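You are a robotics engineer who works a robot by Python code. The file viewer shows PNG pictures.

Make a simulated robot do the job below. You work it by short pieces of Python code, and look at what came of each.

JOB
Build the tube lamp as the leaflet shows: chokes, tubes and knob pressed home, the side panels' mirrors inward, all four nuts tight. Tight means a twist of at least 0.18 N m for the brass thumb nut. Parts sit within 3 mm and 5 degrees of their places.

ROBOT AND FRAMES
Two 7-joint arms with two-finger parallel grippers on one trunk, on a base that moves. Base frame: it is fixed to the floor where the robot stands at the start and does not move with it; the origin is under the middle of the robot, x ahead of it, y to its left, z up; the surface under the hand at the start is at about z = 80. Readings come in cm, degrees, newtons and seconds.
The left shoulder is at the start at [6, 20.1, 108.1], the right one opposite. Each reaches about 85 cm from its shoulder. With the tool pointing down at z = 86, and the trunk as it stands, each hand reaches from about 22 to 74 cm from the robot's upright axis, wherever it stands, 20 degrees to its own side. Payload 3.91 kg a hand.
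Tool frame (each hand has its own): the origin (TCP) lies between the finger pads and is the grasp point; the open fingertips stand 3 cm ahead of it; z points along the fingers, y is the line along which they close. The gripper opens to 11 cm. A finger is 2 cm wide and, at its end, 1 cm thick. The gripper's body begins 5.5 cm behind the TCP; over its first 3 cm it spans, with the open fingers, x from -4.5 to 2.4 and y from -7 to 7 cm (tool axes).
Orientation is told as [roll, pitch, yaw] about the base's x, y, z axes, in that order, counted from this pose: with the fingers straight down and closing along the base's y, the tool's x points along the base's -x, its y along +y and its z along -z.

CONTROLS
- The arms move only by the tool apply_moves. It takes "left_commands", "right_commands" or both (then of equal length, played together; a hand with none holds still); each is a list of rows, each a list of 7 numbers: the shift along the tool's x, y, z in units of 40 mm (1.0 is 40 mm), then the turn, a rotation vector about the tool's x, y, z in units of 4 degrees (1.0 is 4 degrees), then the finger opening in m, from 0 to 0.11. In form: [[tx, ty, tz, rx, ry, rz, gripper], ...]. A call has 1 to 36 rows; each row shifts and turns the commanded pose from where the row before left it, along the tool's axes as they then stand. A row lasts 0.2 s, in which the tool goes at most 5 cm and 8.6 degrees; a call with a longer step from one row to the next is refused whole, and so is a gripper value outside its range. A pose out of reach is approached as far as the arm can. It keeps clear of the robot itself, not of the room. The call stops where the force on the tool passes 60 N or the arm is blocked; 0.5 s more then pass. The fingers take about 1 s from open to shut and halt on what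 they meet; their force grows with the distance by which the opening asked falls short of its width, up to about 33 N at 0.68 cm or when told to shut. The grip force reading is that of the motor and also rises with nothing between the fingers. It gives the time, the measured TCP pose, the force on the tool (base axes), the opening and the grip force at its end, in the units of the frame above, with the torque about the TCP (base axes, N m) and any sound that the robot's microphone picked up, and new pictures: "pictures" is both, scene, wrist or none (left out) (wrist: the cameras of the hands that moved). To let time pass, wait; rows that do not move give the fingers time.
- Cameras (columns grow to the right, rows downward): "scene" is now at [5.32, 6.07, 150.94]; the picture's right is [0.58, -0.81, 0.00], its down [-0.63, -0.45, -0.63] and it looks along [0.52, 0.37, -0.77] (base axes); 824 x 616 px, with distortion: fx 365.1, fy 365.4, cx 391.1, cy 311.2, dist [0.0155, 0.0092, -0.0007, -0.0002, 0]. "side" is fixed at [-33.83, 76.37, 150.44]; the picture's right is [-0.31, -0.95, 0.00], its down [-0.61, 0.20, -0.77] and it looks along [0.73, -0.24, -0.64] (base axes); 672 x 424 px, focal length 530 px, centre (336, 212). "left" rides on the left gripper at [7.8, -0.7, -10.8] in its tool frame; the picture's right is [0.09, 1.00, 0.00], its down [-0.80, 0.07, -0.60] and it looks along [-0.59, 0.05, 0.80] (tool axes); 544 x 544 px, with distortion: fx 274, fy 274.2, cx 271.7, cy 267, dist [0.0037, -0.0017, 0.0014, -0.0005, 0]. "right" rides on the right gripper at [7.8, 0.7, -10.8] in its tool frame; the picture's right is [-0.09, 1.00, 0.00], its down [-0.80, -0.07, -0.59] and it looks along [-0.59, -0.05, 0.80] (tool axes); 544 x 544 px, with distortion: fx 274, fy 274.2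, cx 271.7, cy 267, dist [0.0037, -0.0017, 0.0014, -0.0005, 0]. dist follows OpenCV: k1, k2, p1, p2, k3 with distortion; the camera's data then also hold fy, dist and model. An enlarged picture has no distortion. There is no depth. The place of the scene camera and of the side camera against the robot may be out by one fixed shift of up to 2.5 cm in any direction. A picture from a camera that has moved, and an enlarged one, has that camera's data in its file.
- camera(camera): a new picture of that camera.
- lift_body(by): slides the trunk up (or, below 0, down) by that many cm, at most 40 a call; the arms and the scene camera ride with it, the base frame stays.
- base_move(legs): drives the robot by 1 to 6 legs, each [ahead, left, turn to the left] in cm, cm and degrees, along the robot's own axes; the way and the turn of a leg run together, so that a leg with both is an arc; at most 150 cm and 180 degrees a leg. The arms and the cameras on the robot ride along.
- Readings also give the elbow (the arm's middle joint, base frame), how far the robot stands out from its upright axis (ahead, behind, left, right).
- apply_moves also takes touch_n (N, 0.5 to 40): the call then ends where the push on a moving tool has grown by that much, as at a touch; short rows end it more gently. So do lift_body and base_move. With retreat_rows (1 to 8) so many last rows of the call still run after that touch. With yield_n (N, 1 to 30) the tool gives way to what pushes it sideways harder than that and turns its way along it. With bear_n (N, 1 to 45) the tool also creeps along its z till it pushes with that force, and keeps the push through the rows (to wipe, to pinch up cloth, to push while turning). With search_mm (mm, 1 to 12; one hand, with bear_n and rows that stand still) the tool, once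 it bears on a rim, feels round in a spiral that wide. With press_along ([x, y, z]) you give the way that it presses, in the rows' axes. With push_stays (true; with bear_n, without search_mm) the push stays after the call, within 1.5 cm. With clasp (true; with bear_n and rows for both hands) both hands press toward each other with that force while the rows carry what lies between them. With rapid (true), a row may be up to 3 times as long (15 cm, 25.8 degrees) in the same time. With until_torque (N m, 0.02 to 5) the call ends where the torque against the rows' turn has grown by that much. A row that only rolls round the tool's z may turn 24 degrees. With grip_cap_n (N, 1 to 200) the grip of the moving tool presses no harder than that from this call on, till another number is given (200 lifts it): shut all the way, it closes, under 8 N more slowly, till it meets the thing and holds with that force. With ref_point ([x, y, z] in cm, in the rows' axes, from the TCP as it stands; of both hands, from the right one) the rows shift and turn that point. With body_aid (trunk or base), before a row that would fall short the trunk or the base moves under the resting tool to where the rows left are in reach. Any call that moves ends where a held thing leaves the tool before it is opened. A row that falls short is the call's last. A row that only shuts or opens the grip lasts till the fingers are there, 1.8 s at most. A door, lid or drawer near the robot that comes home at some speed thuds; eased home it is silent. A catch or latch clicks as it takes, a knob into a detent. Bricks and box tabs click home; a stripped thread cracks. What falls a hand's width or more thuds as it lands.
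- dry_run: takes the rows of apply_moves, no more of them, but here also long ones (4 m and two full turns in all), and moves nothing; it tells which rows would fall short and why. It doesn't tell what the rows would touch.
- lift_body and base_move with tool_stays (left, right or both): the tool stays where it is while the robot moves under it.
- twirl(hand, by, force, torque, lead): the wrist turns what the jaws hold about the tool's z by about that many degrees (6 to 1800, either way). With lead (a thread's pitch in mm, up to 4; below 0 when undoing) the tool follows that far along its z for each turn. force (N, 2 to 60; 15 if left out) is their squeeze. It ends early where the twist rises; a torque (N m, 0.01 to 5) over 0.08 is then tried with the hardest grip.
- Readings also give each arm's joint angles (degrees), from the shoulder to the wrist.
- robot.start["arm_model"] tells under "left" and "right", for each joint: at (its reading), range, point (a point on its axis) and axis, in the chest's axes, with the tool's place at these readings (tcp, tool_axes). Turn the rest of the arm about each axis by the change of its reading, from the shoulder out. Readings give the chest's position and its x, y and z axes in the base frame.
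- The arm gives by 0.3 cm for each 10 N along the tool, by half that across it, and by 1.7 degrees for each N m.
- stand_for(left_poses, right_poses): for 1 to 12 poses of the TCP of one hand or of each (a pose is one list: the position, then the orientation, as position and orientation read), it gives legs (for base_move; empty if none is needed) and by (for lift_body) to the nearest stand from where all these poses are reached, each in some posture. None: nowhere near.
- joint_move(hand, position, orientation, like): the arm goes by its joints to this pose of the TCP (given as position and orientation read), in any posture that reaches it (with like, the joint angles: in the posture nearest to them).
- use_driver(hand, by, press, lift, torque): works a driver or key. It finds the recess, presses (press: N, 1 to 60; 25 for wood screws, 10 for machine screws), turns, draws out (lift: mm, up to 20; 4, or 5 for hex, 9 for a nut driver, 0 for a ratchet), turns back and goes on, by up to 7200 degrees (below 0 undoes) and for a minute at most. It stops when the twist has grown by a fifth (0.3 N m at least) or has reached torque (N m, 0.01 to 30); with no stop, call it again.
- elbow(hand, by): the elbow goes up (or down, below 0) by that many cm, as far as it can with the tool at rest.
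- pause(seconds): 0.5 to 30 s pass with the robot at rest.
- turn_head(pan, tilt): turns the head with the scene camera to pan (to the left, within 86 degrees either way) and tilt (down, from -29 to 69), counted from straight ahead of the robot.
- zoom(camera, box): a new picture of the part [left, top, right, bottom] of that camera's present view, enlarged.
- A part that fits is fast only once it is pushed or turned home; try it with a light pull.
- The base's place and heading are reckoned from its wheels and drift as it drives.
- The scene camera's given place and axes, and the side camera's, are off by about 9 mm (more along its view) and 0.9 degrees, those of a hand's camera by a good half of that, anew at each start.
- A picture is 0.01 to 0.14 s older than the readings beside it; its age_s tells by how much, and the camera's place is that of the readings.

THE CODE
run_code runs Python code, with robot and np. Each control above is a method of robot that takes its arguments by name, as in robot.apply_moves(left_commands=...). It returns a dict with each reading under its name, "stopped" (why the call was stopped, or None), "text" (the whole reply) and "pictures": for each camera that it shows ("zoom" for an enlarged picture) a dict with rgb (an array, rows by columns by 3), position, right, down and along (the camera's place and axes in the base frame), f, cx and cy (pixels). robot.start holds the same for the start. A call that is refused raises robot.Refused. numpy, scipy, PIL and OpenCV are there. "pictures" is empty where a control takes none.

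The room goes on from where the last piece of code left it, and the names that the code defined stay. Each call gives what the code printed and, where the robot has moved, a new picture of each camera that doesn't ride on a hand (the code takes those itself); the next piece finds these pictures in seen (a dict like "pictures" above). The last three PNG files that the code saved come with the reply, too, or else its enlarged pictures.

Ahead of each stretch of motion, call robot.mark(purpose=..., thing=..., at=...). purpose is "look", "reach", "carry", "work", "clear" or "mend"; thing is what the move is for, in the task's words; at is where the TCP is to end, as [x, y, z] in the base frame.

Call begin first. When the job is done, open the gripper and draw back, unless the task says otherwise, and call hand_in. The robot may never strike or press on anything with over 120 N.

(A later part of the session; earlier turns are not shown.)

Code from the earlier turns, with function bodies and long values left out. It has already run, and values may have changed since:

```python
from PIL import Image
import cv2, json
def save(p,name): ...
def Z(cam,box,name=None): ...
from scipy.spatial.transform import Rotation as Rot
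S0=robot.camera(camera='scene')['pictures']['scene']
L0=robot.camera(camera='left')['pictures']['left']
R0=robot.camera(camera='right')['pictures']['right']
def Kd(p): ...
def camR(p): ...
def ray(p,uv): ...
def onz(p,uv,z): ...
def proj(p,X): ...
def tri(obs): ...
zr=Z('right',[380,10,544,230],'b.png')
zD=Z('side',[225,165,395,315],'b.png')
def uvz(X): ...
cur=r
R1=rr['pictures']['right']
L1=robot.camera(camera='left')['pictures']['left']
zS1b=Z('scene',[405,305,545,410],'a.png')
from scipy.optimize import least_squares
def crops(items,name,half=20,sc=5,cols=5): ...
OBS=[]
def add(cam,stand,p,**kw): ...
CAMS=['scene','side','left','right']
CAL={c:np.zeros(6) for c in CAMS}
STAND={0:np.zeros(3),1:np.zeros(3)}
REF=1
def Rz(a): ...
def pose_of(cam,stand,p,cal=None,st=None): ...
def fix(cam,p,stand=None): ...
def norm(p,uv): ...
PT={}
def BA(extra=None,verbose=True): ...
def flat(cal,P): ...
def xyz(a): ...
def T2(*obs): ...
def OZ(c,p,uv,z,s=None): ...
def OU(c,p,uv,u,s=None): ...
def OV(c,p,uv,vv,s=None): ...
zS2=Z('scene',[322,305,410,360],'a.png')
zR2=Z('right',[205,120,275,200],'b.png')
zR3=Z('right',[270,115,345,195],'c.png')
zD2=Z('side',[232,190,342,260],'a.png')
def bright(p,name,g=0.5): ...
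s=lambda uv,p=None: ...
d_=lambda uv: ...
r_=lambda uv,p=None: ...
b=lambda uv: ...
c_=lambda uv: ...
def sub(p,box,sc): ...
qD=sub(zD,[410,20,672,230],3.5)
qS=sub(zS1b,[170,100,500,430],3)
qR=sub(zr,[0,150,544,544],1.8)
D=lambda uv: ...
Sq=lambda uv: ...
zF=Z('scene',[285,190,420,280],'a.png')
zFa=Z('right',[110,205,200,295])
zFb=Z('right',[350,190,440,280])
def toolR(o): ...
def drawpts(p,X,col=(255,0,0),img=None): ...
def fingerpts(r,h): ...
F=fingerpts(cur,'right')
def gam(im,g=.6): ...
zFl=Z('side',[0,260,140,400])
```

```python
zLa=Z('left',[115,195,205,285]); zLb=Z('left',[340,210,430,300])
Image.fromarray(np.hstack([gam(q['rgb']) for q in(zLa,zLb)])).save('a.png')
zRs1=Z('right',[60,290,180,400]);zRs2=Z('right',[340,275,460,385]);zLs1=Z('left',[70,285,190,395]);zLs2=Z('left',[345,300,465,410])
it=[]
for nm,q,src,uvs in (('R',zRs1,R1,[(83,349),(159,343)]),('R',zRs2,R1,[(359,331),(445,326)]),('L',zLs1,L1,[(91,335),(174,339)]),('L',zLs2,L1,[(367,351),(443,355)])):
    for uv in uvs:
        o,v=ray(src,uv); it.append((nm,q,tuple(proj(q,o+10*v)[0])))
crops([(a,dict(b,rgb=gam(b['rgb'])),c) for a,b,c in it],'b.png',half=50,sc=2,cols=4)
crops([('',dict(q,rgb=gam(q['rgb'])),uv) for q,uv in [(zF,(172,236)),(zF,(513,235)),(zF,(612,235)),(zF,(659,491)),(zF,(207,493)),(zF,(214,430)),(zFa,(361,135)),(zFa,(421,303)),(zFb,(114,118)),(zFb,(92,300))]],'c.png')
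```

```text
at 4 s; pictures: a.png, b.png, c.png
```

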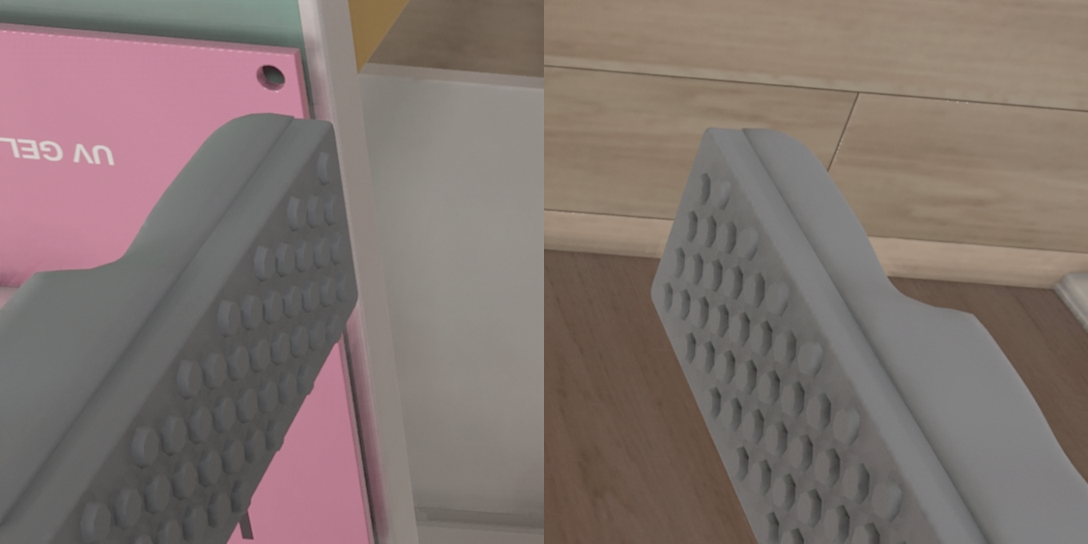

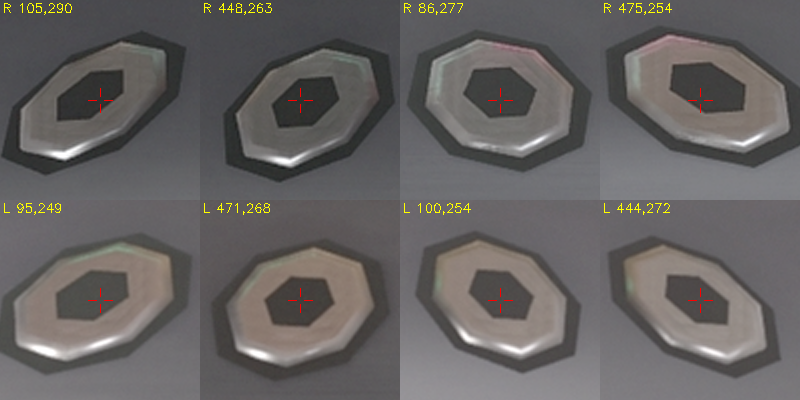

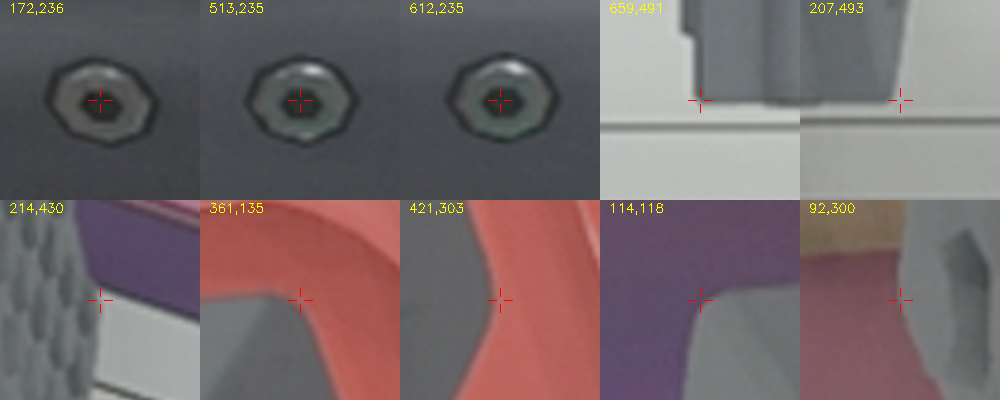

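```python
def tool(r,h): return np.array(r[h+'_position'],float),toolR(r[h+'_orientation'])
for h,ps in (('right',[(R0,robot.start),(R1,cur)]),('left',[(L0,robot.start),(L1,cur)])):
    for p,r_ in ps:
        P,R=tool(r_,h); print(h,np.round(R.T@(np.array(p['position'])-P),3),np.round((R.T@camR(p)).T,4).tolist())
print(repr(cur['right_position']),repr(cur['right_orientation']))
```

```text
right [  7.84   0.83 -10.74] [[-0.0861, 0.9963, 0.0], [-0.801, -0.0692, -0.5946], [-0.5924, -0.0512, 0.804]]
right [  7.71   0.55 -10.8 ] [[-0.0862, 0.9963, -0.002], [-0.8014, -0.0705, -0.594], [-0.5919, -0.0496, 0.8045]]
left [  8.01  -0.57 -10.8 ] [[0.0885, 0.9961, -0.0009], [-0.8004, 0.0706, -0.5953], [-0.5929, 0.0534, 0.8035]]
left [  7.88  -0.74 -10.86] [[0.088, 0.9961, 0.0026], [-0.8003, 0.0723, -0.5952], [-0.5931, 0.0503, 0.8035]]
[38.02, 58.92, 112.75] [-0.1, 0.1, 25.4]
at 4 s; pictures: none, as the robot has not moved
```

```python
def mount(h):
    a=5. if h=='right' else -5.; t=np.radians(36.47)
    R=np.array([[0,1,0],[-np.cos(t),0,-np.sin(t)],[-np.sin(t),0,np.cos(t)]]).T
    return Rz(a)@np.array([7.83,0,-10.8]),Rz(a)@R
def tool_from_pic(h,p):
    o,Rm=mount(h); R=camR(p)@Rm.T; return np.array(p['position'])-R@o,R
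def rpy(R): return Rot.from_matrix(R@np.diag([-1.,1,-1])).as_euler('xyz',degrees=True)
for h,p in(('right',R0),('right',R1),('left',L0),('left',L1)):
    P,R=tool_from_pic(h,p);print(h,P,rpy(R))
TOBS=[] # (feature, cam, picture, uv, toolpose, gap)
def tadd(cam,p,tp,gap,**kw):
    for n,uv in kw.items(): TOBS.append((n,cam,p,uv,tp,gap))
tR=tool_from_pic('right',R1);tL=tool_from_pic('left',L1)
tadd('right',zRs1,tool_from_pic('right',zRs1),0,mA=(it[0][2][0]-5,it[0][2][1]-2.7),mB=(it[1][2][0]+2.5,it[1][2][1]+.7))
tadd('right',zRs2,tool_from_pic('right',zRs2),0,pB=(it[2][2][0]-.2,it[2][2][1]-3.7),pA=(it[3][2][0]+3.5,it[3][2][1]-6))
tadd('left',zLs1,tool_from_pic('left',zLs1),0,mA=(it[4][2][0]-4,it[4][2][1]-2.7),mB=(it[5][2][0],it[5][2][1]+.7))
tadd('left',zLs2,tool_from_pic('left',zLs2),0,pB=(it[6][2][0]+.7,it[6][2][1]-2.5),pA=(it[7][2][0]-1.5,it[7][2][1]-.3))
tadd('right',zFa,tR,10.99,mN=(360,135),mF=(420,303));tadd('right',zFb,tR,10.99,pN=(114.5,117),pF=(91,300))
tadd('left',zLa,tL,10.99,mN=(332,122),mF=(358,300));tadd('left',zLb,tL,10.99,pN=(163,128),pF=(107,296))
tadd('scene',zF,tR,10.99,pA=(172.2,236.8),mB=(513,235.7),mA=(612.7,235.3),mN=(658.3,491),pN=(205.3,493.3))
TP=np.array([2.4,-6.5,5.3,3.,0.9,3.,0.])
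def tfeat(n,gap,tp):
    s=1 if n[0]=='p' else -1
    if n[1]=='A': return np.array([tp[0],s*tp[2],tp[1]])
    if n[1]=='B': return np.array([tp[0],s*tp[3],tp[1]])
    return np.array([tp[4]*(1 if n[1]=='N' else -1),s*(gap/2+tp[6]),tp[5]])
JIT=np.array([.04,.04,.04,.06,.06,.06])
def BA(extra=None,verbose=2):
    global TP
    names=[n for n in dict.fromkeys(o[0] for o in OBS) if sum(o[0]==n for o in OBS)>=2]
    obs=[o for o in OBS if o[0] in names]
    for n in names:
        if n not in PT: PT[n]=tri([(fix(o[1],o[3],o[2]),o[4]) for o in obs if o[0]==n])[0]
    sts=[s for s in STAND if s!=REF]
    pics={}
    for o in obs: pics.setdefault(id(o[3]),[]).append(o)
    G=[(g[0][1],g[0][2],g[0][3],np.array([names.index(o[0]) for o in g]),np.array([norm(o[3],o[4]) for o in g])) for g in pics.values()]
    keys=list(dict.fromkeys((g[0],g[1],tuple(np.round(g[2]['position'],2))) for g in G)); ki=[keys.index((g[0],g[1],tuple(np.round(g[2]['position'],2)))) for g in G]
    TN=[norm(o[2],o[3]) for o in TOBS]
    x0=np.concatenate([CAL[c] for c in CAMS]+[CAL['shift'],TP]+[STAND[s] for s in sts]+[np.zeros(6*len(keys))]+[PT[n] for n in names])
    def un(x):
        cal={c:x[6*i:6*i+6] for i,c in enumerate(CAMS)};cal['shift']=x[24:27];cal['tp']=x[27:34];k=34
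        st={REF:np.zeros(3)}
        for s in sts: st[s]=x[k:k+3];k+=3
        J=x[k:k+6*len(keys)].reshape(-1,6);k+=6*len(keys)
        return cal,st,J,x[k:].reshape(-1,3)
    def res(x,parts=False):
        cal,st,J,P=un(x);out=[]
        for (cam,s,p,idx,nn),k in zip(G,ki):
            j=J[k];o,R=pose_of(cam,s,p,cal,st); o=o+j[:3];R=R@Rot.from_rotvec(np.radians(j[3:])).as_matrix()
            Xc=(P[idx]-o)@R; out.append(((Xc[:,:2]/Xc[:,2:]-nn)*p['f']).ravel()/0.7)
        t=[];cache={}
        for (n,cam,p,uv,tp,gap),nn in zip(TOBS,TN):
            if id(p) not in cache: cache[id(p)]=pose_of(cam,REF,p,cal,st)
            o,R=cache[id(p)];Xc=(tp[0]+tp[1]@tfeat(n,gap,cal['tp'])-o)@R
            t.append((Xc[:2]/Xc[2]-nn)*p['f']/(3. if cam=='scene' else (1.5 if n[1] in 'AB' else 2.)))
        out.append(np.concatenate(t))
        if parts: return out
        for c in CAMS:
            k=1 if c in('scene','side') else .55
            out.append(cal[c]/(k*np.array([.5,.5,.8,.55,.55,.55])))
        out.append(cal['shift']/1.0)
        out.append((cal['tp'][4:]-[.95,3,0])/[.1,.1,.1])
        for s in sts: out.append(st[s]/np.array([.7,.7,.5]))
        out.append((J/JIT).ravel())
        if extra: out.append(extra(cal,dict(zip(names,P))))
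        return np.concatenate(out)
    so=least_squares(res,x0,loss='soft_l1',f_scale=2.,x_scale='jac')
    cal,st,J,P=un(so.x); TP=cal['tp'].copy(); CAL.update({k:v.copy() for k,v in cal.items()});STAND.update({k:v.copy() for k,v in st.items()})
    for n,X in zip(names,P): PT[n]=X.copy()
    cov=np.linalg.pinv(so.jac.T@so.jac); sd=np.sqrt(np.diag(cov)); sc,_,_,sP=un(sd)
    if verbose:
        for k in CAL: print(k,CAL[k],'+-',sc[k])
        print(STAND); RR=res(so.x,True)
        for g,rr,k in zip(G,RR,ki): print(g[0],g[1],len(g[3]),'rms',round(float(np.sqrt(np.mean(rr**2))),2),'max',names[g[3][np.argmax(abs(rr))//2]],round(float(abs(rr).max()),1),J[k])
        print('tool',np.round(RR[-1],1))
        if verbose>1:
            for n,X,s in zip(names,P,sP): print(n,uvz(X),s)
BA(flat)
```

```text
right [ 44.24   5.14 112.77] [-0.    0.08  0.06]
right [ 38.14  58.87 112.74] [ 0.02  0.12 25.45]
left [ 18.12  56.82 116.07] [-0.15  0.04 -0.02]
left [ -7.66  94.35 116.12] [-0.14  0.13 25.55]
scene [-0.16 -0.45  0.18  1.04  0.09  0.3 ] +- [0.22 0.32 0.47 0.11 0.09 0.08]
side [ 0.36  0.15 -0.28  0.16 -0.06 -0.18] +- [0.27 0.38 0.53 0.13 0.12 0.11]
left [ 0.18 -0.24 -0.18 -0.05 -0.04 -0.16] +- [0.02 0.06 0.14 0.11 0.07 0.05]
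right [ 0.21  0.06  0.06  0.17 -0.25  0.48] +- [0.02 0.06 0.14 0.12 0.07 0.05]
shift [-0.53 -0.5   0.57] +- [0.23 0.19 0.44]
tp [ 2.28 -6.28  4.58  2.51  0.96  3.    0.04] +- [0.07 0.13 0.05 0.03 0.01 0.09 0.04]
{0: array([ 0.25, -0.14,  0.55]), 1: array([0., 0., 0.])}
scene 0 14 rms 0.46 max wallR 1.1 [-0.    0.    0.01  0.02 -0.01 -0.  ]
side 0 15 rms 0.53 max wallL 1.2 [-0. -0. -0.  0. -0. -0.]
left 0 13 rms 0.6 max tabR 1.4 [ 0.   -0.   -0.02 -0.    0.02  0.02]
scene 1 13 rms 0.44 max sBR 1.0 [0.01 0.01 0.01 0.02 0.   0.01]
right 1 9 rms 0.41 max wallR 0.8 [-0.01 -0.01  0.    0.01 -0.    0.  ]
right 1 4 rms 0.46 max sFL 0.8 [-0.01 -0.01  0.    0.01 -0.    0.  ]
right 1 2 rms 0.29 max nut2 0.5 [-0.01 -0.01  0.    0.01 -0.    0.  ]
scene 1 2 rms 0.24 max nut2 0.3 [0.01 0.01 0.01 0.02 0.   0.01]
scene 1 1 rms 0.32 max lidBL 0.4 [0.01 0.01 0.01 0.02 0.   0.01]
right 1 1 rms 0.27 max lidBL 0.3 [-0.01 -0.01  0.    0.01 -0.    0.  ]
tool [ 0.1  0.1  0.1  0.1 -0.1 -0.1 -0.  -0.1  0.   0.1 -0.  -0.   0.2 -0.1  0.2  0.2 -0.3 -0.8 -0.1  0.1 -0.1  0.2  0.5  0.5  0.   0.1 -0.2  0.2 -0.5  0.3 -0.3
 -0.9  0.1  0.3  0.2  0.3  0.1  0.3 -0.5 -0.   0.2 -0.2]
sFL [48.23 46.38 90.09] [0.1  0.06 0.18]
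sFR [48.21 27.44 90.08] [0.08 0.08 0.18]
sBL [67.16 46.36 90.07] [0.09 0.08 0.18]
sBR [67.11 27.44 90.08] [0.11 0.07 0.18]
shaft [61.32 36.9  90.02] [0.09 0.06 0.18]
tabL [57.66 48.36 80.73] [0.1  0.08 0.21]
tabR [57.62 25.46 80.74] [0.1  0.08 0.21]
knob [72.35 32.29 81.56] [0.13 0.07 0.21]
motor [74.54 41.19 83.04] [0.12 0.09 0.21]
wallL [60.87 45.23 87.17] [0.09 0.07 0.19]
wallR [60.89 28.57 87.16] [0.09 0.07 0.19]
lidBR [66.61 50.86 81.66] [0.1  0.1  0.21]
lidFR [47.69 50.88 81.67] [0.11 0.08 0.21]
nut1 [78.14 26.08 81.34] [0.15 0.08 0.21]
nut2 [67.7  15.68 81.34] [0.14 0.1  0.22]
nut3 [64.32  1.39 81.34] [0.15 0.16 0.22]
lidBL [66.64 69.8  81.66] [0.11 0.18 0.21]
at 4 s; pictures: none, as the robot has not moved
```

```python
YAW=25.38
def RT(yaw=0,pitch=0,roll=0): return Rz(YAW)@Rot.from_euler('xyz',[roll,pitch,0],degrees=True).as_matrix()@Rz(yaw)@np.diag([-1.,1,-1])
def rel(R): return Rot.from_matrix(Rz(-YAW)@R@np.diag([-1.,1,-1])).as_euler('xyz',degrees=True)
CMD={'right':((tR[0]+tool(cur,'right')[0])/2,tR[1]),'left':((tL[0]+tool(cur,'left')[0])/2,tL[1])}
GR={'right':.11,'left':.11}
def plan(h,wps,rad=4.,vmax=4.4,amax=7.8,acc=1.5,start=None,n=None):
    """wps: list of (uvz, R or None[, grip]); returns poses and grips per row"""
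    P0,R0_=start or CMD[h]; Ps=[P0];Rs=[R0_];Gs=[GR[h]]
    for w in wps:
        Ps.append(xyz(w[0]));Rs.append(Rs[-1] if len(w)<2 or w[1] is None else w[1]);Gs.append(w[2] if len(w)>2 and w[2] is not None else Gs[-1])
    rv=[np.zeros(3)]
    for a,b in zip(Rs[:-1],Rs[1:]):
        prev=rv[-1];v=Rot.from_matrix(b@R0_.T).as_rotvec();nv=np.linalg.norm(v)
        if nv>1e-6:
            alt=v*(nv-2*np.pi)/nv
            if np.linalg.norm(alt-prev)<np.linalg.norm(v-prev): v=alt
        rv.append(v)
    Q=[np.r_[p,v,i] for i,(p,v) in enumerate(zip(Ps,rv))]
    pts=[Q[0]]
    for i in range(1,len(Q)-1):
        l0=np.linalg.norm(Ps[i]-Ps[i-1])+1e-9;l1=np.linalg.norm(Ps[i+1]-Ps[i])+1e-9
        rd=rad[i-1] if hasattr(rad,'__len__') else rad
        a=Q[i]+(Q[i-1]-Q[i])*min(.5,rd/l0);b=Q[i]+(Q[i+1]-Q[i])*min(.5,rd/l1)
        pts+=[(1-t)**2*a+2*t*(1-t)*Q[i]+t*t*b for t in np.linspace(0,1,15)]
    pts.append(Q[-1]);pts=np.array(pts)
    ds=np.maximum(np.linalg.norm(np.diff(pts[:,:3],axis=0),axis=1)/vmax,np.degrees(np.linalg.norm(np.diff(pts[:,3:6],axis=0),axis=1))/amax)+1e-9
    s=np.r_[0,np.cumsum(ds)];L=s[-1];a=acc/vmax
    N=1
    while True:
        k=np.arange(N)+.5;v=np.minimum(1,np.minimum(a*(k+.2),a*(N-k+.2)))
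        if v.sum()>=L and (n is None or N>=n): break
        N+=1
    ss=np.cumsum(v)/v.sum()*L
    out=[]
    for q in np.array([np.interp(ss,s,pts[:,j]) for j in range(7)]).T:
        out.append((q[:3],Rot.from_rotvec(q[3:6]).as_matrix()@R0_,Gs[min(len(Gs)-1,int(np.ceil(q[6]-1e-6)))]))
    return out
def rows_of(h,poses,start=None):
    P,R=start or CMD[h];rows=[]
    for p,r_,g in poses:
        rows.append([float(x) for x in np.r_[R.T@(p-P)/4.,np.degrees(Rot.from_matrix(R.T@r_).as_rotvec())/4.,g]]);P,R=p,r_
    return rows
LOG=[]
def show(r,h):
    P,R=tool(r,h)
    print(h[0],'t',r['time'],'uvz',uvz(P),'rpy',rel(R).round(1),'err',uvz(P-CMD[h][0]),'F',uvz(np.array(r[h+'_ft_force'])).round(1),'M',uvz(np.array(r[h+'_wrist_torque'])),'gap',r[h+'_finger_gap'],'gf',r[h+'_gripper_force'],'q',r[h+'_joint angles'])
    ex=[l for l in r['text'].split('\n') if not any(l.startswith(k) for k in('time','left_p','left_o','left_f','left_w','left_g','left_j','left_e','right_p','right_o','right_f','right_w','right_g','right_j','right_e','trunk t','robot x','stands','chest','head'))]
    if ex or r['stopped']: print('   >>',r['stopped'],ex)
def run(h,poses,**kw):
    global cur
    rows=rows_of(h,poses)
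    r=robot.apply_moves(**{h+'_commands':rows},**kw); cur=r
    CMD[h]=poses[-1][:2];GR[h]=poses[-1][2]; show(r,h); LOG.append((h,CMD[h],{k:v for k,v in r.items() if k!='pictures'}))
    return r
def go(h,wps,purpose=None,thing=None,pk={},**kw):
    if purpose: robot.mark(purpose=purpose,thing=thing,at=[round(float(x),1) for x in xyz(wps[-1][0])])
    return run(h,plan(h,wps,**pk),**kw)
def dry(h,wps,pk={}):
    ps=plan(h,wps,**pk); print(len(ps),robot.dry_run(**{h+'_commands':rows_of(h,ps)})['text'])
def pic(h): return robot.camera(camera=h)['pictures'][h]
def sync(h):
    a=tool_from_pic(h,pic(h));b=tool(cur,h);CMD[h]=((a[0]+b[0])/2,a[1]);return uvz(CMD[h][0])
def here(h): return uvz(CMD[h][0])
def rect(P4):
    P4=np.array(P4);c=P4.mean(0);e=[P4[(i+1)%4]-P4[i] for i in range(4)]
    a=(e[0]-e[2])/2;b=(e[1]-e[3])/2
    return c,round(np.linalg.norm(a),2),round(np.degrees(np.arctan2(a[1],a[0])),1),round(np.linalg.norm(b),2),round(np.degrees(np.arctan2(b[1],b[0])),1)
print('c1',rect([OZ('scene',qS,uv,82.72) for uv in [(68,188),(275,191),(264,51),(64,49)]]))
print('c2',rect([OZ('scene',qS,uv,82.72) for uv in [(727,274),(932,268),(904,130),(705,135)]]))
print('c3',rect([OZ('right',qR,uv,82.72,0) for uv in [(71,597),(133,597),(122,651),(62,652)]]))
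print('c3,c4',OZ('scene',S0,(482,347),82.72,0),OZ('scene',S0,(548,331),82.72,0),OZ('right',R0,(288,277),82.72,0))
dry('right',[((64.5,20.2,92),RT(0),.045),((64.5,20.2,84.4),)])
```

```text
c1 (array([64.48, 20.13, 82.72]), np.float64(2.55), np.float64(-91.0), np.float64(2.07), np.float64(-2.3))
c2 (array([63.25, 12.17, 82.72]), np.float64(2.52), np.float64(-88.4), np.float64(2.01), np.float64(0.6))
c3 (array([58.77, -8.78, 82.72]), np.float64(2.21), np.float64(60.2), np.float64(2.13), np.float64(-30.3))
c3,c4 [58.48 -8.57 82.72] [ 65.97 -23.73  82.72] [ 65.62 -23.84  82.72]
11 every row is in reach
at 4 s; pictures: scene, side
```

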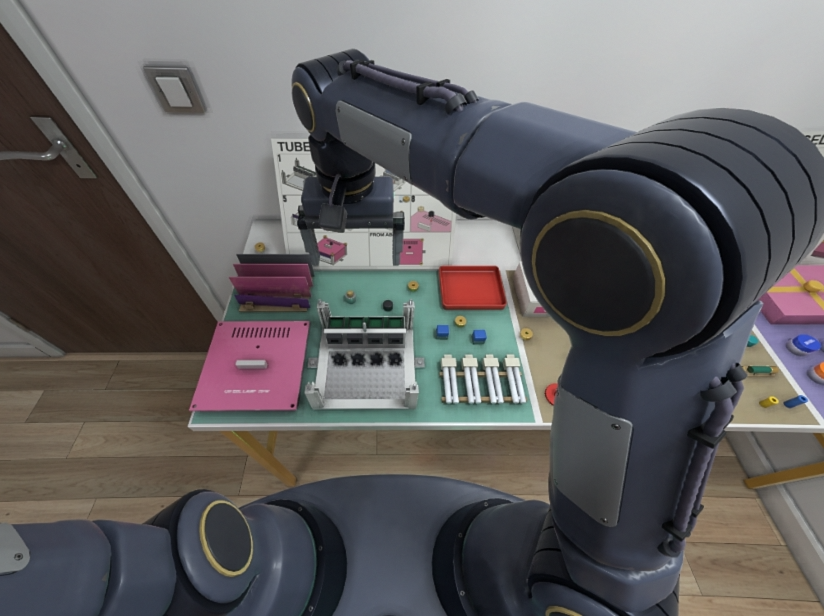

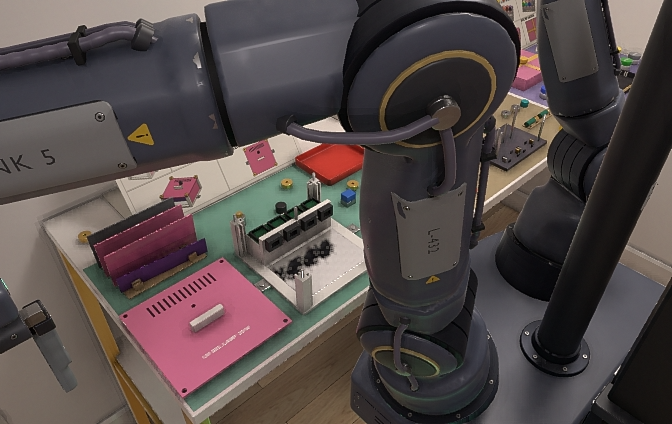

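```python
r=go('right',[((64.48,20.13,98),RT(0),.042),((64.48,20.13,89.5),)],'reach','choke')
H1=pic('right'); P,R=tool_from_pic('right',H1); print(uvz(P),rel(R))
save(H1,'a.png'); h1a=Z('right',[190,110,330,270],'b.png'); h1b=Z('right',[330,0,544,260],'c.png')
```

```text
r t 7.1 uvz [64.36 20.07 89.59] rpy [-0.3 -0.1  0.3] err [-0.12 -0.06  0.09] F [-1.   0.5  0.3] M [0.   0.01 0.01] gap 4.2 gf 0.0 q [-27.5, 48.4, -23.1, 95.7, -4.1, 42.4, 14.1]
   >> None ["right joints allow a turn about the tool's z of: [210.0, -220.0]"]
[64.44 19.99 89.58] [-0.23  0.03  0.22]
at 7 s; pictures: scene, side, a.png, b.png, c.png
```

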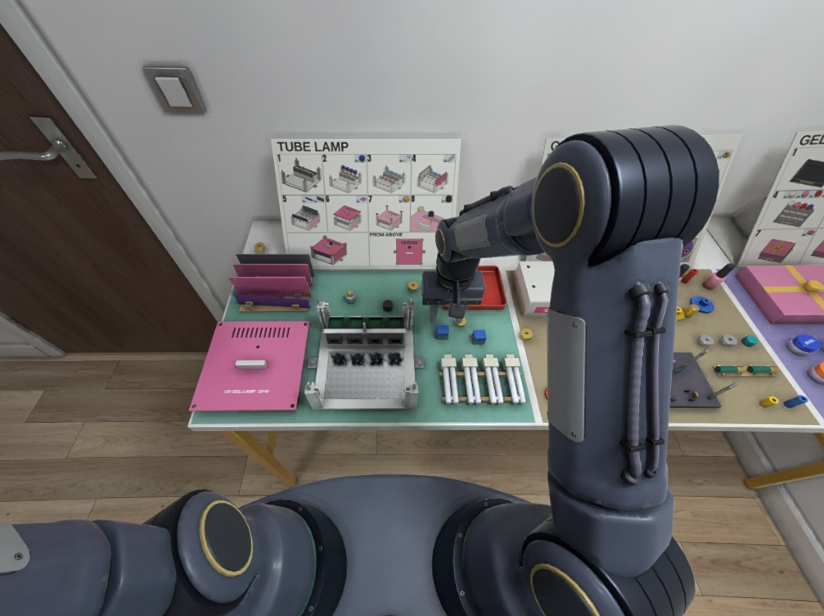

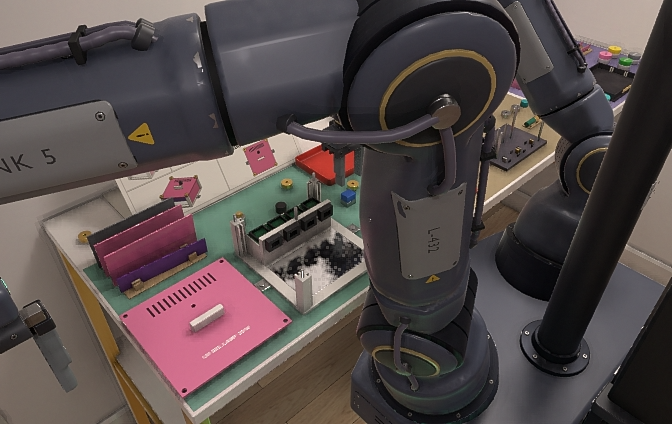

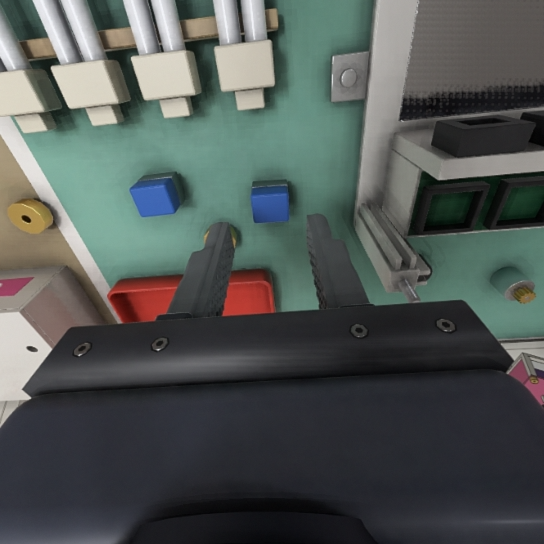

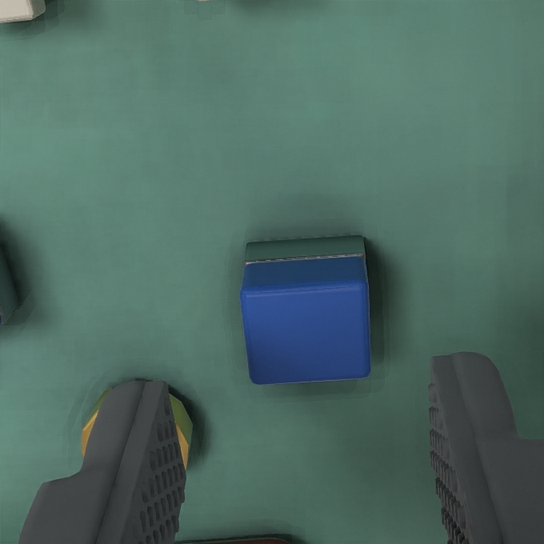

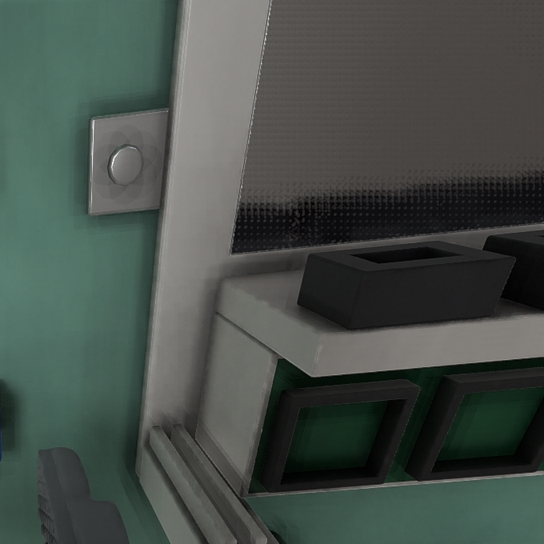

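```python
def zat(h,X,half=45,stand=None):
    """6x zoom of camera h around world point X"""
    p=pic(h); u,v=proj(fix(h,p,stand),X)[0]; H,Wd=p['rgb'].shape[:2]
    hw=half*Wd/H
    if not(0<=u<Wd and 0<=v<H): return None
    u=min(max(u,hw),Wd-hw);v=min(max(v,half),H-half)
    return Z(h,[int(u-hw),int(v-half),int(u+hw),int(v+half)])
def look(h,names,name='a.png',half=45):
    out=[]
    for n in names:
        q=zat(h,PT[n],half)
        if q is not None: out.append((n,q,tuple(proj(fix(h,q),PT[n])[0])))
    crops([(a,dict(b,rgb=gam(b['rgb'],.8)),c) for a,b,c in out],name,half=50,sc=2,cols=min(5,len(out)));return out
def commit(h,out,offs):
    for (n,q,uv),d in zip(out,offs):
        if d is not None: add(h,REF,q,**{n:(uv[0]+(d[0]-100)/2,uv[1]+(d[1]-100)/2)})
lk=look('right',['tabR','nut3','motor','sBR','wallR'])
print(rect([OZ('right',h1a,uv,82.72) for uv in [(367,284),(240,291),(250,385),(371,377)]]))
```

```text
(array([64.66, 20.01, 82.72]), np.float64(2.53), np.float64(-91.5), np.float64(2.04), np.float64(-1.5))
at 7 s; pictures: a.png
```

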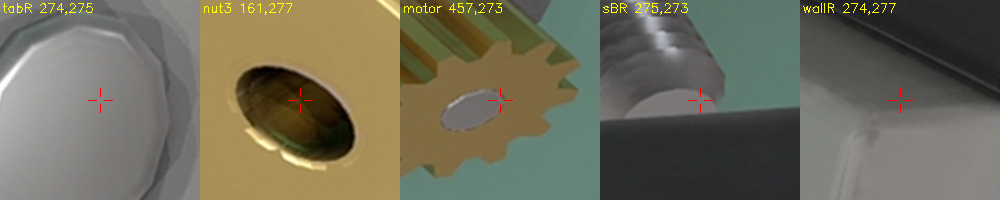

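```python
commit('right',lk,[(79,122),(95,116),(73,110),None,None])
JIT=np.array([.06,.06,.06,.06,.06,.06])
BA(flat,1)
for n in ['sFL','sFR','sBL','sBR','shaft','tabR']: print(n,uvz(PT[n]))
print(rect([OZ('right',h1a,uv,82.72) for uv in [(367,284),(240,291),(250,385),(371,377)]]))
print('c1',rect([OZ('scene',qS,uv,82.72) for uv in [(68,188),(275,191),(264,51),(64,49)]]))
print('bottom',T2(('right',1,h1a,(364,236)),Sq((52,301)),D((108,350))),T2(('right',1,h1a,(246,243)),Sq((251,304)),D((194,299))))
print('top',T2(('right',1,h1a,(371,377)),Sq((64,49)),D((45,209))),T2(('right',1,h1a,(250,385)),Sq((264,51)),D((130,165))))
```

```text
scene [-0.17 -0.38  0.08  1.09  0.12  0.29] +- [0.23 0.3  0.41 0.11 0.09 0.07]
side [ 0.4   0.18 -0.4   0.19 -0.08 -0.17] +- [0.27 0.36 0.4  0.13 0.12 0.11]
left [ 0.18 -0.25 -0.2  -0.12 -0.03 -0.16] +- [0.02 0.06 0.14 0.11 0.07 0.05]
right [ 0.21  0.05  0.04  0.1  -0.26  0.48] +- [0.02 0.06 0.14 0.11 0.06 0.05]
shift [-0.51 -0.49  0.55] +- [0.21 0.2  0.45]
tp [ 2.29 -6.29  4.59  2.52  0.96  3.    0.04] +- [0.07 0.13 0.04 0.02 0.01 0.09 0.04]
{0: array([ 0.25, -0.16,  0.54]), 1: array([0., 0., 0.])}
scene 0 14 rms 0.47 max wallR 1.2 [ 0.   -0.    0.02  0.02 -0.   -0.  ]
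side 0 15 rms 0.54 max sBR 1.2 [-0. -0. -0.  0. -0. -0.]
left 0 13 rms 0.59 max nut2 1.3 [ 0.   -0.   -0.04 -0.    0.02  0.02]
scene 1 13 rms 0.44 max tabR 1.1 [0.03 0.02 0.02 0.03 0.01 0.01]
right 1 9 rms 0.39 max wallR 0.8 [ 0.01 -0.02  0.01 -0.01 -0.02 -0.  ]
right 1 4 rms 0.38 max sFL 0.7 [ 0.01 -0.02  0.01 -0.01 -0.02 -0.  ]
right 1 2 rms 0.33 max nut2 0.5 [ 0.01 -0.02  0.01 -0.01 -0.02 -0.  ]
scene 1 2 rms 0.3 max nut3 0.4 [0.03 0.02 0.02 0.03 0.01 0.01]
scene 1 1 rms 0.3 max lidBL 0.4 [0.03 0.02 0.02 0.03 0.01 0.01]
right 1 1 rms 0.25 max lidBL 0.3 [ 0.01 -0.02  0.01 -0.01 -0.02 -0.  ]
right 1 1 rms 0.08 max tabR 0.1 [-0.04  0.01 -0.01  0.01  0.01  0.  ]
right 1 1 rms 0.08 max nut3 0.1 [-0.04  0.01 -0.01  0.01  0.01  0.  ]
right 1 1 rms 0.11 max motor 0.1 [-0.04  0.01 -0.01  0.01  0.01  0.  ]
tool [ 0.1  0.   0.1  0.1 -0.1 -0.1 -0.  -0.   0.   0.1  0.  -0.   0.2 -0.1  0.2  0.1 -0.3 -0.8 -0.1  0.  -0.1  0.2  0.5  0.5 -0.   0.1 -0.2  0.2 -0.5  0.4 -0.3
 -0.9  0.   0.3  0.2  0.4  0.2  0.4 -0.6 -0.   0.1 -0.3]
sFL [48.26 46.36 90.06]
sFR [48.24 27.39 90.05]
sBL [67.23 46.34 90.04]
sBR [67.18 27.39 90.05]
shaft [61.38 36.87 90.  ]
tabR [57.67 25.4  80.71]
(array([64.67, 20.01, 82.72]), np.float64(2.53), np.float64(-91.5), np.float64(2.05), np.float64(-1.5))
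c1 (array([64.49, 20.09, 82.72]), np.float64(2.55), np.float64(-91.0), np.float64(2.07), np.float64(-2.3))
bottom (array([63.58, 21.34, 80.01]), [0.07, 0.11, 0.04]) (array([63.5 , 18.77, 80.06]), [0.06, 0.12, 0.07])
top (array([65.68, 21.27, 82.66]), [0.06, 0.08, 0.02]) (array([65.7 , 18.71, 82.53]), [0.06, 0.07, 0.02])
at 7 s; pictures: none, as the robot has not moved
```

```python
def grip(h,g,**kw):
    P,R=CMD[h]; return run(h,[(P,R,g)],**kw)
r=go('right',[((64.64,20.08,84.05),RT(-1.2),.042)],'reach','choke')
r=grip('right',0.0)
G1=Z('right',[200,160,340,300],'a.png')
PK=[(64.40,v) for v in (43.12,38.95,34.78,30.61)]
r=go('right',[((64.64,20.08,96.0),RT(-1.2)),((PK[0][0],PK[0][1],96.0),RT(0)),((PK[0][0],PK[0][1],93.5),)],'carry','choke',pk=dict(rad=[3,2]))
H2=pic('right');save(H2,'b.png'); h2=Z('right',[200,130,340,270]);Image.fromarray(gam(h2['rgb'])).save('c.png')
P,R=tool_from_pic('right',H2); print(uvz(P),rel(R))
```

```text
r t 8.4 uvz [64.49 19.93 84.27] rpy [-0.2  0.2 -1. ] err [-0.15 -0.15  0.22] F [-0.9  0.1  0.5] M [ 0.01 -0.04  0.01] gap 4.2 gf 0.1 q [-24.2, 55.1, -22.1, 95.1, -3.1, 35.8, 14.2]
   >> None ["right joints allow a turn about the tool's z of: [200.0, -230.0]"]
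r t 9.3 uvz [64.53 19.77 84.28] rpy [-0.2 -0.1 -1. ] err [-0.11 -0.31  0.23] F [-0.6  0.2  2.5] M [ 0.04 -0.03  0.01] gap 2.49 gf 33.0 q [-24.4, 55.0, -22.2, 95.3, -3.2, 35.4, 14.3]
   >> None ['left_mean force: [0.17, -0.12, -0.19]', 'right_mean force: [-0.06, 0.02, 0.18]', "right joints allow a turn about the tool's z of: [200.0, -230.0]"]
r t 12.0 uvz [64.26 43.09 93.52] rpy [-0.1  0.1  0. ] err [-0.14 -0.03  0.02] F [ 0.1  0.  -0.9] M [0.02 0.   0.01] gap 2.49 gf 32.9 q [-46.6, 63.6, -18.9, 69.9, 0.9, 60.0, 35.8]
   >> None ["right joints allow a turn about the tool's z of: [160.0, -240.0]"]
[64.35 42.99 93.49] [-0.17  0.1  -0.16]
at 12 s; pictures: scene, side, a.png, b.png, c.png
```

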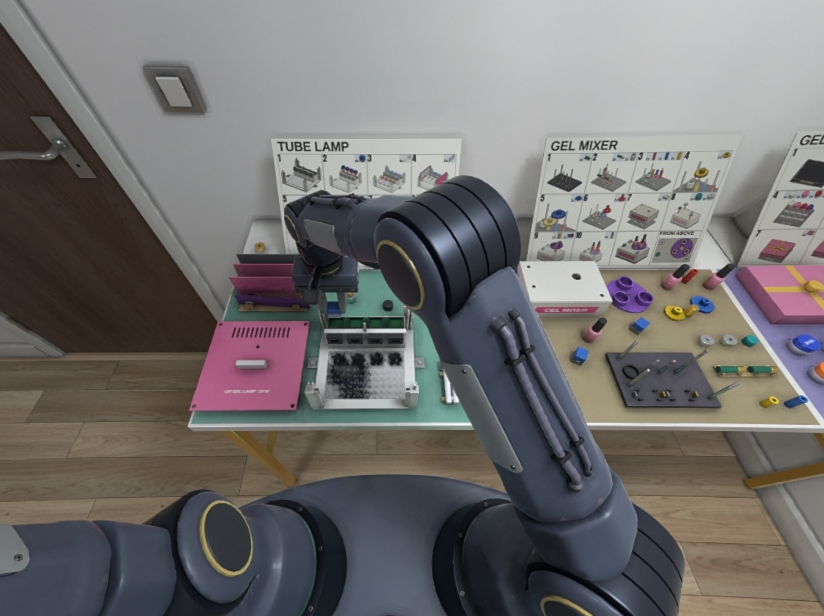

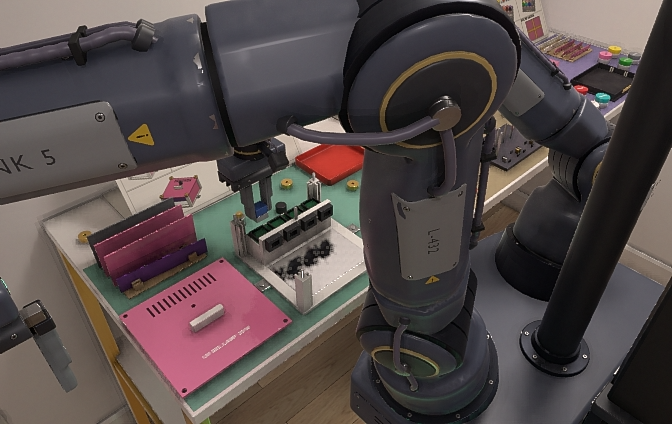

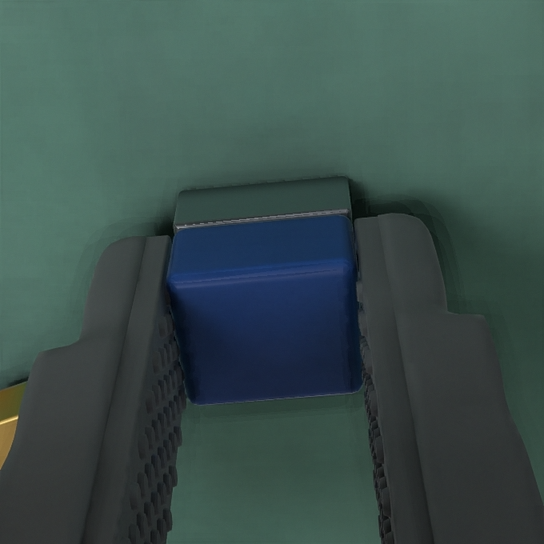

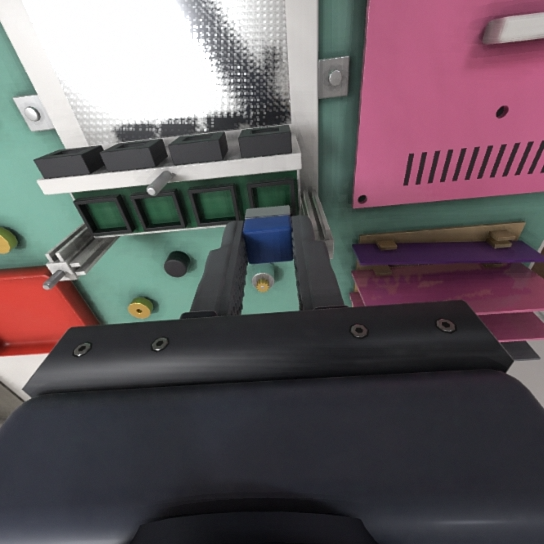

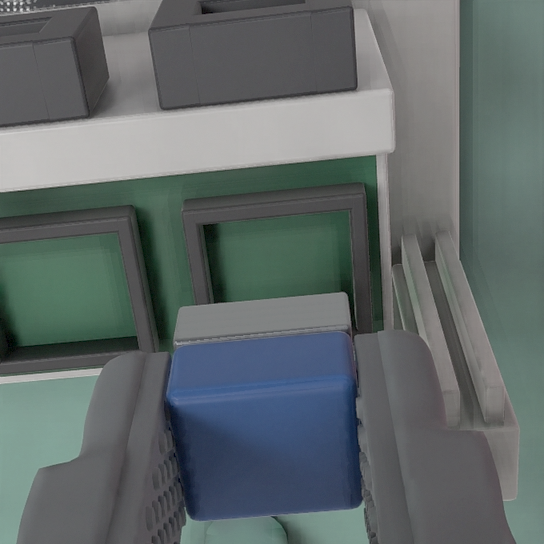

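```python
def tray(h,p,uv):
    o,v=ray(fix(h,p),uv);P,R=tool_from_pic(h,p);return R.T@(o-P),R.T@v
def TZ(h,p,uv,z):
    o,v=tray(h,p,uv);return o+v*(z-o[2])/v[2]
def TX(h,p,uv,x):
    o,v=tray(h,p,uv);return o+v*(x-o[0])/v[0]
def TY(h,p,uv,y):
    o,v=tray(h,p,uv);return o+v*(y-o[1])/v[1]
print('grasp pose',uvz(tool_from_pic('right',G1)[0]))
for z in (4.1,4.2,4.3): print(z,TZ('right',h2,(177,308),z),TZ('right',h2,(347,292),z),'top back',TZ('right',h2,(186,520),z-2.6),TZ('right',h2,(362,505),z-2.6))
for z in (85.6,85.7,85.8): print(z,[OZ('right',h2,uv,z) for uv in [(181,210),(364,194),(200,225),(351,211),(134,218),(118,233)]])
hp=Z('right',[70,150,250,260]);Image.fromarray(gam(hp['rgb'])).save('b.png')
lk=look('right',['tabR','tabL','shaft','sBR','knob','lidBR','nut1','motor'])
```

```text
grasp pose [64.63 19.93 84.38]
4.1 [ 1.12 -1.27  4.1 ] [1.13 1.3  4.1 ] top back [-0.95 -1.26  1.5 ] [-0.94  1.25  1.5 ]
4.2 [ 1.07 -1.28  4.2 ] [1.08 1.3  4.2 ] top back [-1.02 -1.28  1.6 ] [-1.01  1.25  1.6 ]
4.3 [ 1.03 -1.29  4.3 ] [1.04 1.3  4.3 ] top back [-1.09 -1.29  1.7 ] [-1.08  1.25  1.7 ]
85.6 [array([63.04, 41.51, 85.6 ]), array([63.08, 44.77, 85.6 ]), array([63.35, 41.81, 85.6 ]), array([63.36, 44.53, 85.6 ]), array([63.1 , 40.65, 85.6 ]), array([63.35, 40.31, 85.6 ])]
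85.7 [array([63.01, 41.52, 85.7 ]), array([63.04, 44.77, 85.7 ]), array([63.31, 41.82, 85.7 ]), array([63.32, 44.52, 85.7 ]), array([63.07, 40.67, 85.7 ]), array([63.31, 40.33, 85.7 ])]
85.8 [array([62.97, 41.54, 85.8 ]), array([63.01, 44.76, 85.8 ]), array([63.27, 41.83, 85.8 ]), array([63.29, 44.52, 85.8 ]), array([63.03, 40.68, 85.8 ]), array([63.27, 40.35, 85.8 ])]
at 12 s; pictures: b.png, a.png
```

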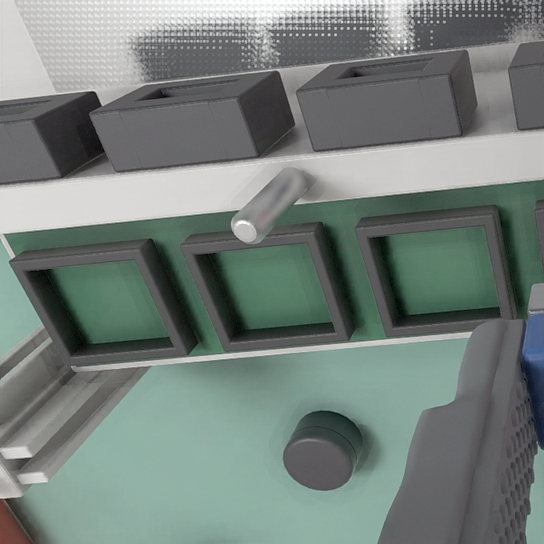

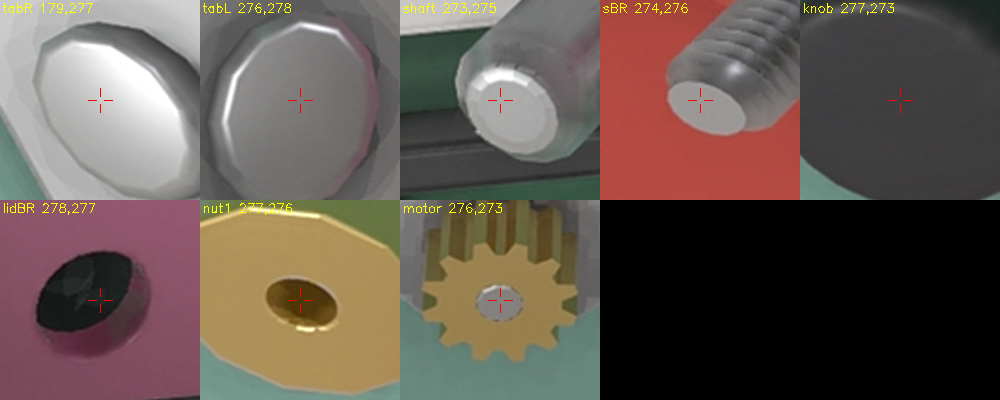

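```python
commit('right',lk,[(113,120),(94,117),(111,119),(107,108),None,(93,105),(102,103),(100,103)])
add('scene',1,zS2,p4BL=(615,160),p4BR=(759,159),p4FL=(615,262),p4FR=(761,261),p1BL=(67,161),p1BR=(211,161),p1FR=(204,264),p1FL=(57,264),shaft=(394,219))
add('side',1,zD2,p4BL=(418,82),p4BR=(491,41),p1BL=(103,258),p1BR=(187,209),shaft=(387,103))
add('right',1,zR2,p4BL=(289,481),p4BR=(137,496),p4FL=(265,343),p4FR=(107,359))
add('right',1,zR3,p1BL=(436,457),p1BR=(275,472),p1FR=(271,332))
add('right',1,hp,p4FR=(10,262),p4FL=(143,250),p4BR=(67,366),p4BL=(189,356))
add('right',1,h2,p1FR=(181,210),p1FL=(364,194))
BA(flat,2)
```

```text
scene [-0.2  -0.42  0.12  1.07  0.14  0.27] +- [0.22 0.29 0.4  0.1  0.09 0.07]
side [ 0.37  0.18 -0.4   0.2  -0.08 -0.15] +- [0.26 0.36 0.38 0.11 0.1  0.1 ]
left [ 0.18 -0.25 -0.19 -0.11 -0.03 -0.17] +- [0.02 0.06 0.13 0.1  0.07 0.05]
right [ 0.21  0.05  0.05  0.11 -0.26  0.5 ] +- [0.02 0.06 0.13 0.1  0.06 0.05]
shift [-0.53 -0.51  0.55] +- [0.21 0.2  0.44]
tp [ 2.29 -6.29  4.59  2.52  0.96  3.    0.04] +- [0.07 0.13 0.04 0.02 0.01 0.09 0.04]
{0: array([ 0.26, -0.15,  0.53]), 1: array([0., 0., 0.])}
scene 0 14 rms 0.51 max wallR 1.1 [-0.   -0.    0.04  0.02  0.   -0.01]
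side 0 15 rms 0.51 max wallL 1.2 [ 0.   -0.01 -0.   -0.    0.   -0.01]
left 0 13 rms 0.6 max tabR 1.5 [ 0.    0.   -0.04 -0.    0.03  0.01]
scene 1 13 rms 0.54 max sBR 1.1 [ 0.03  0.02  0.01  0.03 -0.    0.01]
right 1 9 rms 0.58 max shaft 1.7 [ 0.03 -0.03  0.   -0.01 -0.01 -0.01]
right 1 4 rms 0.58 max sFR 1.0 [ 0.03 -0.03  0.   -0.01 -0.01 -0.01]
right 1 2 rms 0.63 max nut3 0.7 [ 0.03 -0.03  0.   -0.01 -0.01 -0.01]
scene 1 2 rms 0.43 max nut3 0.6 [ 0.03  0.02  0.01  0.03 -0.    0.01]
scene 1 1 rms 0.5 max lidBL 0.7 [ 0.03  0.02  0.01  0.03 -0.    0.01]
right 1 1 rms 0.43 max lidBL 0.6 [ 0.03 -0.03  0.   -0.01 -0.01 -0.01]
right 1 1 rms 0.34 max tabR 0.5 [-0.01  0.03 -0.05  0.01 -0.01 -0.01]
right 1 1 rms 0.21 max nut3 0.3 [-0.01  0.03 -0.05  0.01 -0.01 -0.01]
right 1 1 rms 0.36 max motor 0.5 [-0.01  0.03 -0.05  0.01 -0.01 -0.01]
right 1 1 rms 0.6 max tabR 0.8 [-0.05 -0.02  0.04  0.01  0.02  0.05]
right 1 1 rms 0.14 max tabL 0.2 [-0.05 -0.02  0.04  0.01  0.02  0.05]
right 1 1 rms 0.47 max shaft 0.7 [-0.05 -0.02  0.04  0.01  0.02  0.05]
right 1 1 rms 0.12 max sBR 0.1 [-0.05 -0.02  0.04  0.01  0.02  0.05]
right 1 1 rms 0.22 max lidBR 0.3 [-0.05 -0.02  0.04  0.01  0.02  0.05]
right 1 1 rms 0.19 max nut1 0.3 [-0.05 -0.02  0.04  0.01  0.02  0.05]
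right 1 1 rms 0.18 max motor 0.2 [-0.05 -0.02  0.04  0.01  0.02  0.05]
scene 1 9 rms 1.17 max p1FR 2.4 [ 0.03  0.02  0.01  0.03 -0.    0.01]
side 1 5 rms 1.01 max p4BL 1.7 [-0.    0.    0.    0.   -0.    0.01]
right 1 4 rms 1.61 max p4BR 3.4 [ 0.03 -0.03  0.   -0.01 -0.01 -0.01]
right 1 3 rms 0.37 max p1FR 0.5 [ 0.03 -0.03  0.   -0.01 -0.01 -0.01]
right 1 4 rms 0.93 max p4BR 1.6 [-0.05 -0.02  0.04  0.01  0.02  0.05]
right 1 2 rms 1.64 max p1FR 3.1 [-0.05 -0.02  0.04  0.01  0.02  0.05]
tool [ 0.2  0.2  0.1  0.2 -0.1 -0.1 -0.  -0.2  0.   0.   0.  -0.1  0.2 -0.1  0.2  0.2 -0.4 -0.7 -0.1  0.1 -0.1  0.1  0.5  0.4 -0.   0.1 -0.2  0.2 -0.5  0.4 -0.3
 -0.9  0.1  0.3  0.3  0.4  0.2  0.4 -0.6  0.   0.1 -0.3]
sFL [48.28 46.36 90.04] [0.08 0.05 0.14]
sFR [48.25 27.39 90.04] [0.07 0.05 0.14]
sBL [67.25 46.35 90.02] [0.08 0.06 0.14]
sBR [67.18 27.39 90.05] [0.07 0.05 0.14]
shaft [61.43 36.87 89.97] [0.07 0.04 0.14]
tabL [57.75 48.34 80.64] [0.08 0.05 0.15]
tabR [57.71 25.4  80.66] [0.07 0.05 0.14]
knob [72.46 32.24 81.5 ] [0.09 0.05 0.16]
motor [74.7  41.15 82.94] [0.08 0.06 0.15]
wallL [60.95 45.21 87.12] [0.07 0.05 0.15]
wallR [60.97 28.52 87.11] [0.07 0.05 0.14]
lidBR [66.71 50.84 81.58] [0.08 0.07 0.15]
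lidFR [47.76 50.87 81.58] [0.09 0.06 0.16]
nut1 [78.24 26.01 81.29] [0.09 0.05 0.15]
nut2 [67.79 15.61 81.29] [0.09 0.06 0.15]
nut3 [64.43  1.3  81.28] [0.09 0.09 0.15]
lidBL [66.74 69.82 81.57] [0.09 0.11 0.16]
p4BL [65.84 32.22 85.71] [0.07 0.05 0.15]
p4BR [65.87 28.94 85.65] [0.08 0.05 0.15]
p4FL [63.03 32.21 85.67] [0.07 0.05 0.15]
p4FR [63.02 28.96 85.7 ] [0.07 0.05 0.15]
p1BL [65.86 44.82 85.65] [0.08 0.05 0.15]
p1BR [65.87 41.52 85.64] [0.08 0.05 0.15]
p1FR [63.04 41.5  85.59] [0.08 0.05 0.16]
p1FL [62.99 44.78 85.75] [0.08 0.06 0.16]
at 12 s; pictures: none, as the robot has not moved
```

```python
PK=[(64.44,36.87+d*4.19) for d in (1.5,.5,-.5,-1.5)]
def est(h,pr=True):
    p=pic(h);a=tool_from_pic(h,p);b=tool(cur,h);P=(a[0]+b[0])/2
    if pr: print('  cam',uvz(a[0]),rel(a[1]).round(2),'read',uvz(b[0]),'est-cmd',uvz(P-CMD[h][0]))
    return uvz(P),a[1]
r=go('right',[((64.40+.12,43.12+.165,90.25),RT(0.15))],'carry','choke',pk=dict(acc=1.))
est('right')
h3=Z('right',[215,160,325,270]);Image.fromarray(gam(h3['rgb'])).save('c.png')
```

```text
r t 13.1 uvz [64.49 43.3  90.27] rpy [-0.2  0.2  0. ] err [-0.03  0.01  0.02] F [-0.1  0.4 -0.3] M [0.   0.01 0.  ] gap 2.49 gf 33.0 q [-45.5, 67.0, -18.5, 69.8, 1.1, 56.6, 35.7]
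   >> None ["right joints allow a turn about the tool's z of: [160.0, -240.0]"]
  cam [64.53 43.14 90.09] [-0.12  0.2  -0.16] read [64.49 43.3  90.27] est-cmd [-0.01 -0.07 -0.07]
at 13 s; pictures: scene, side, c.png
```

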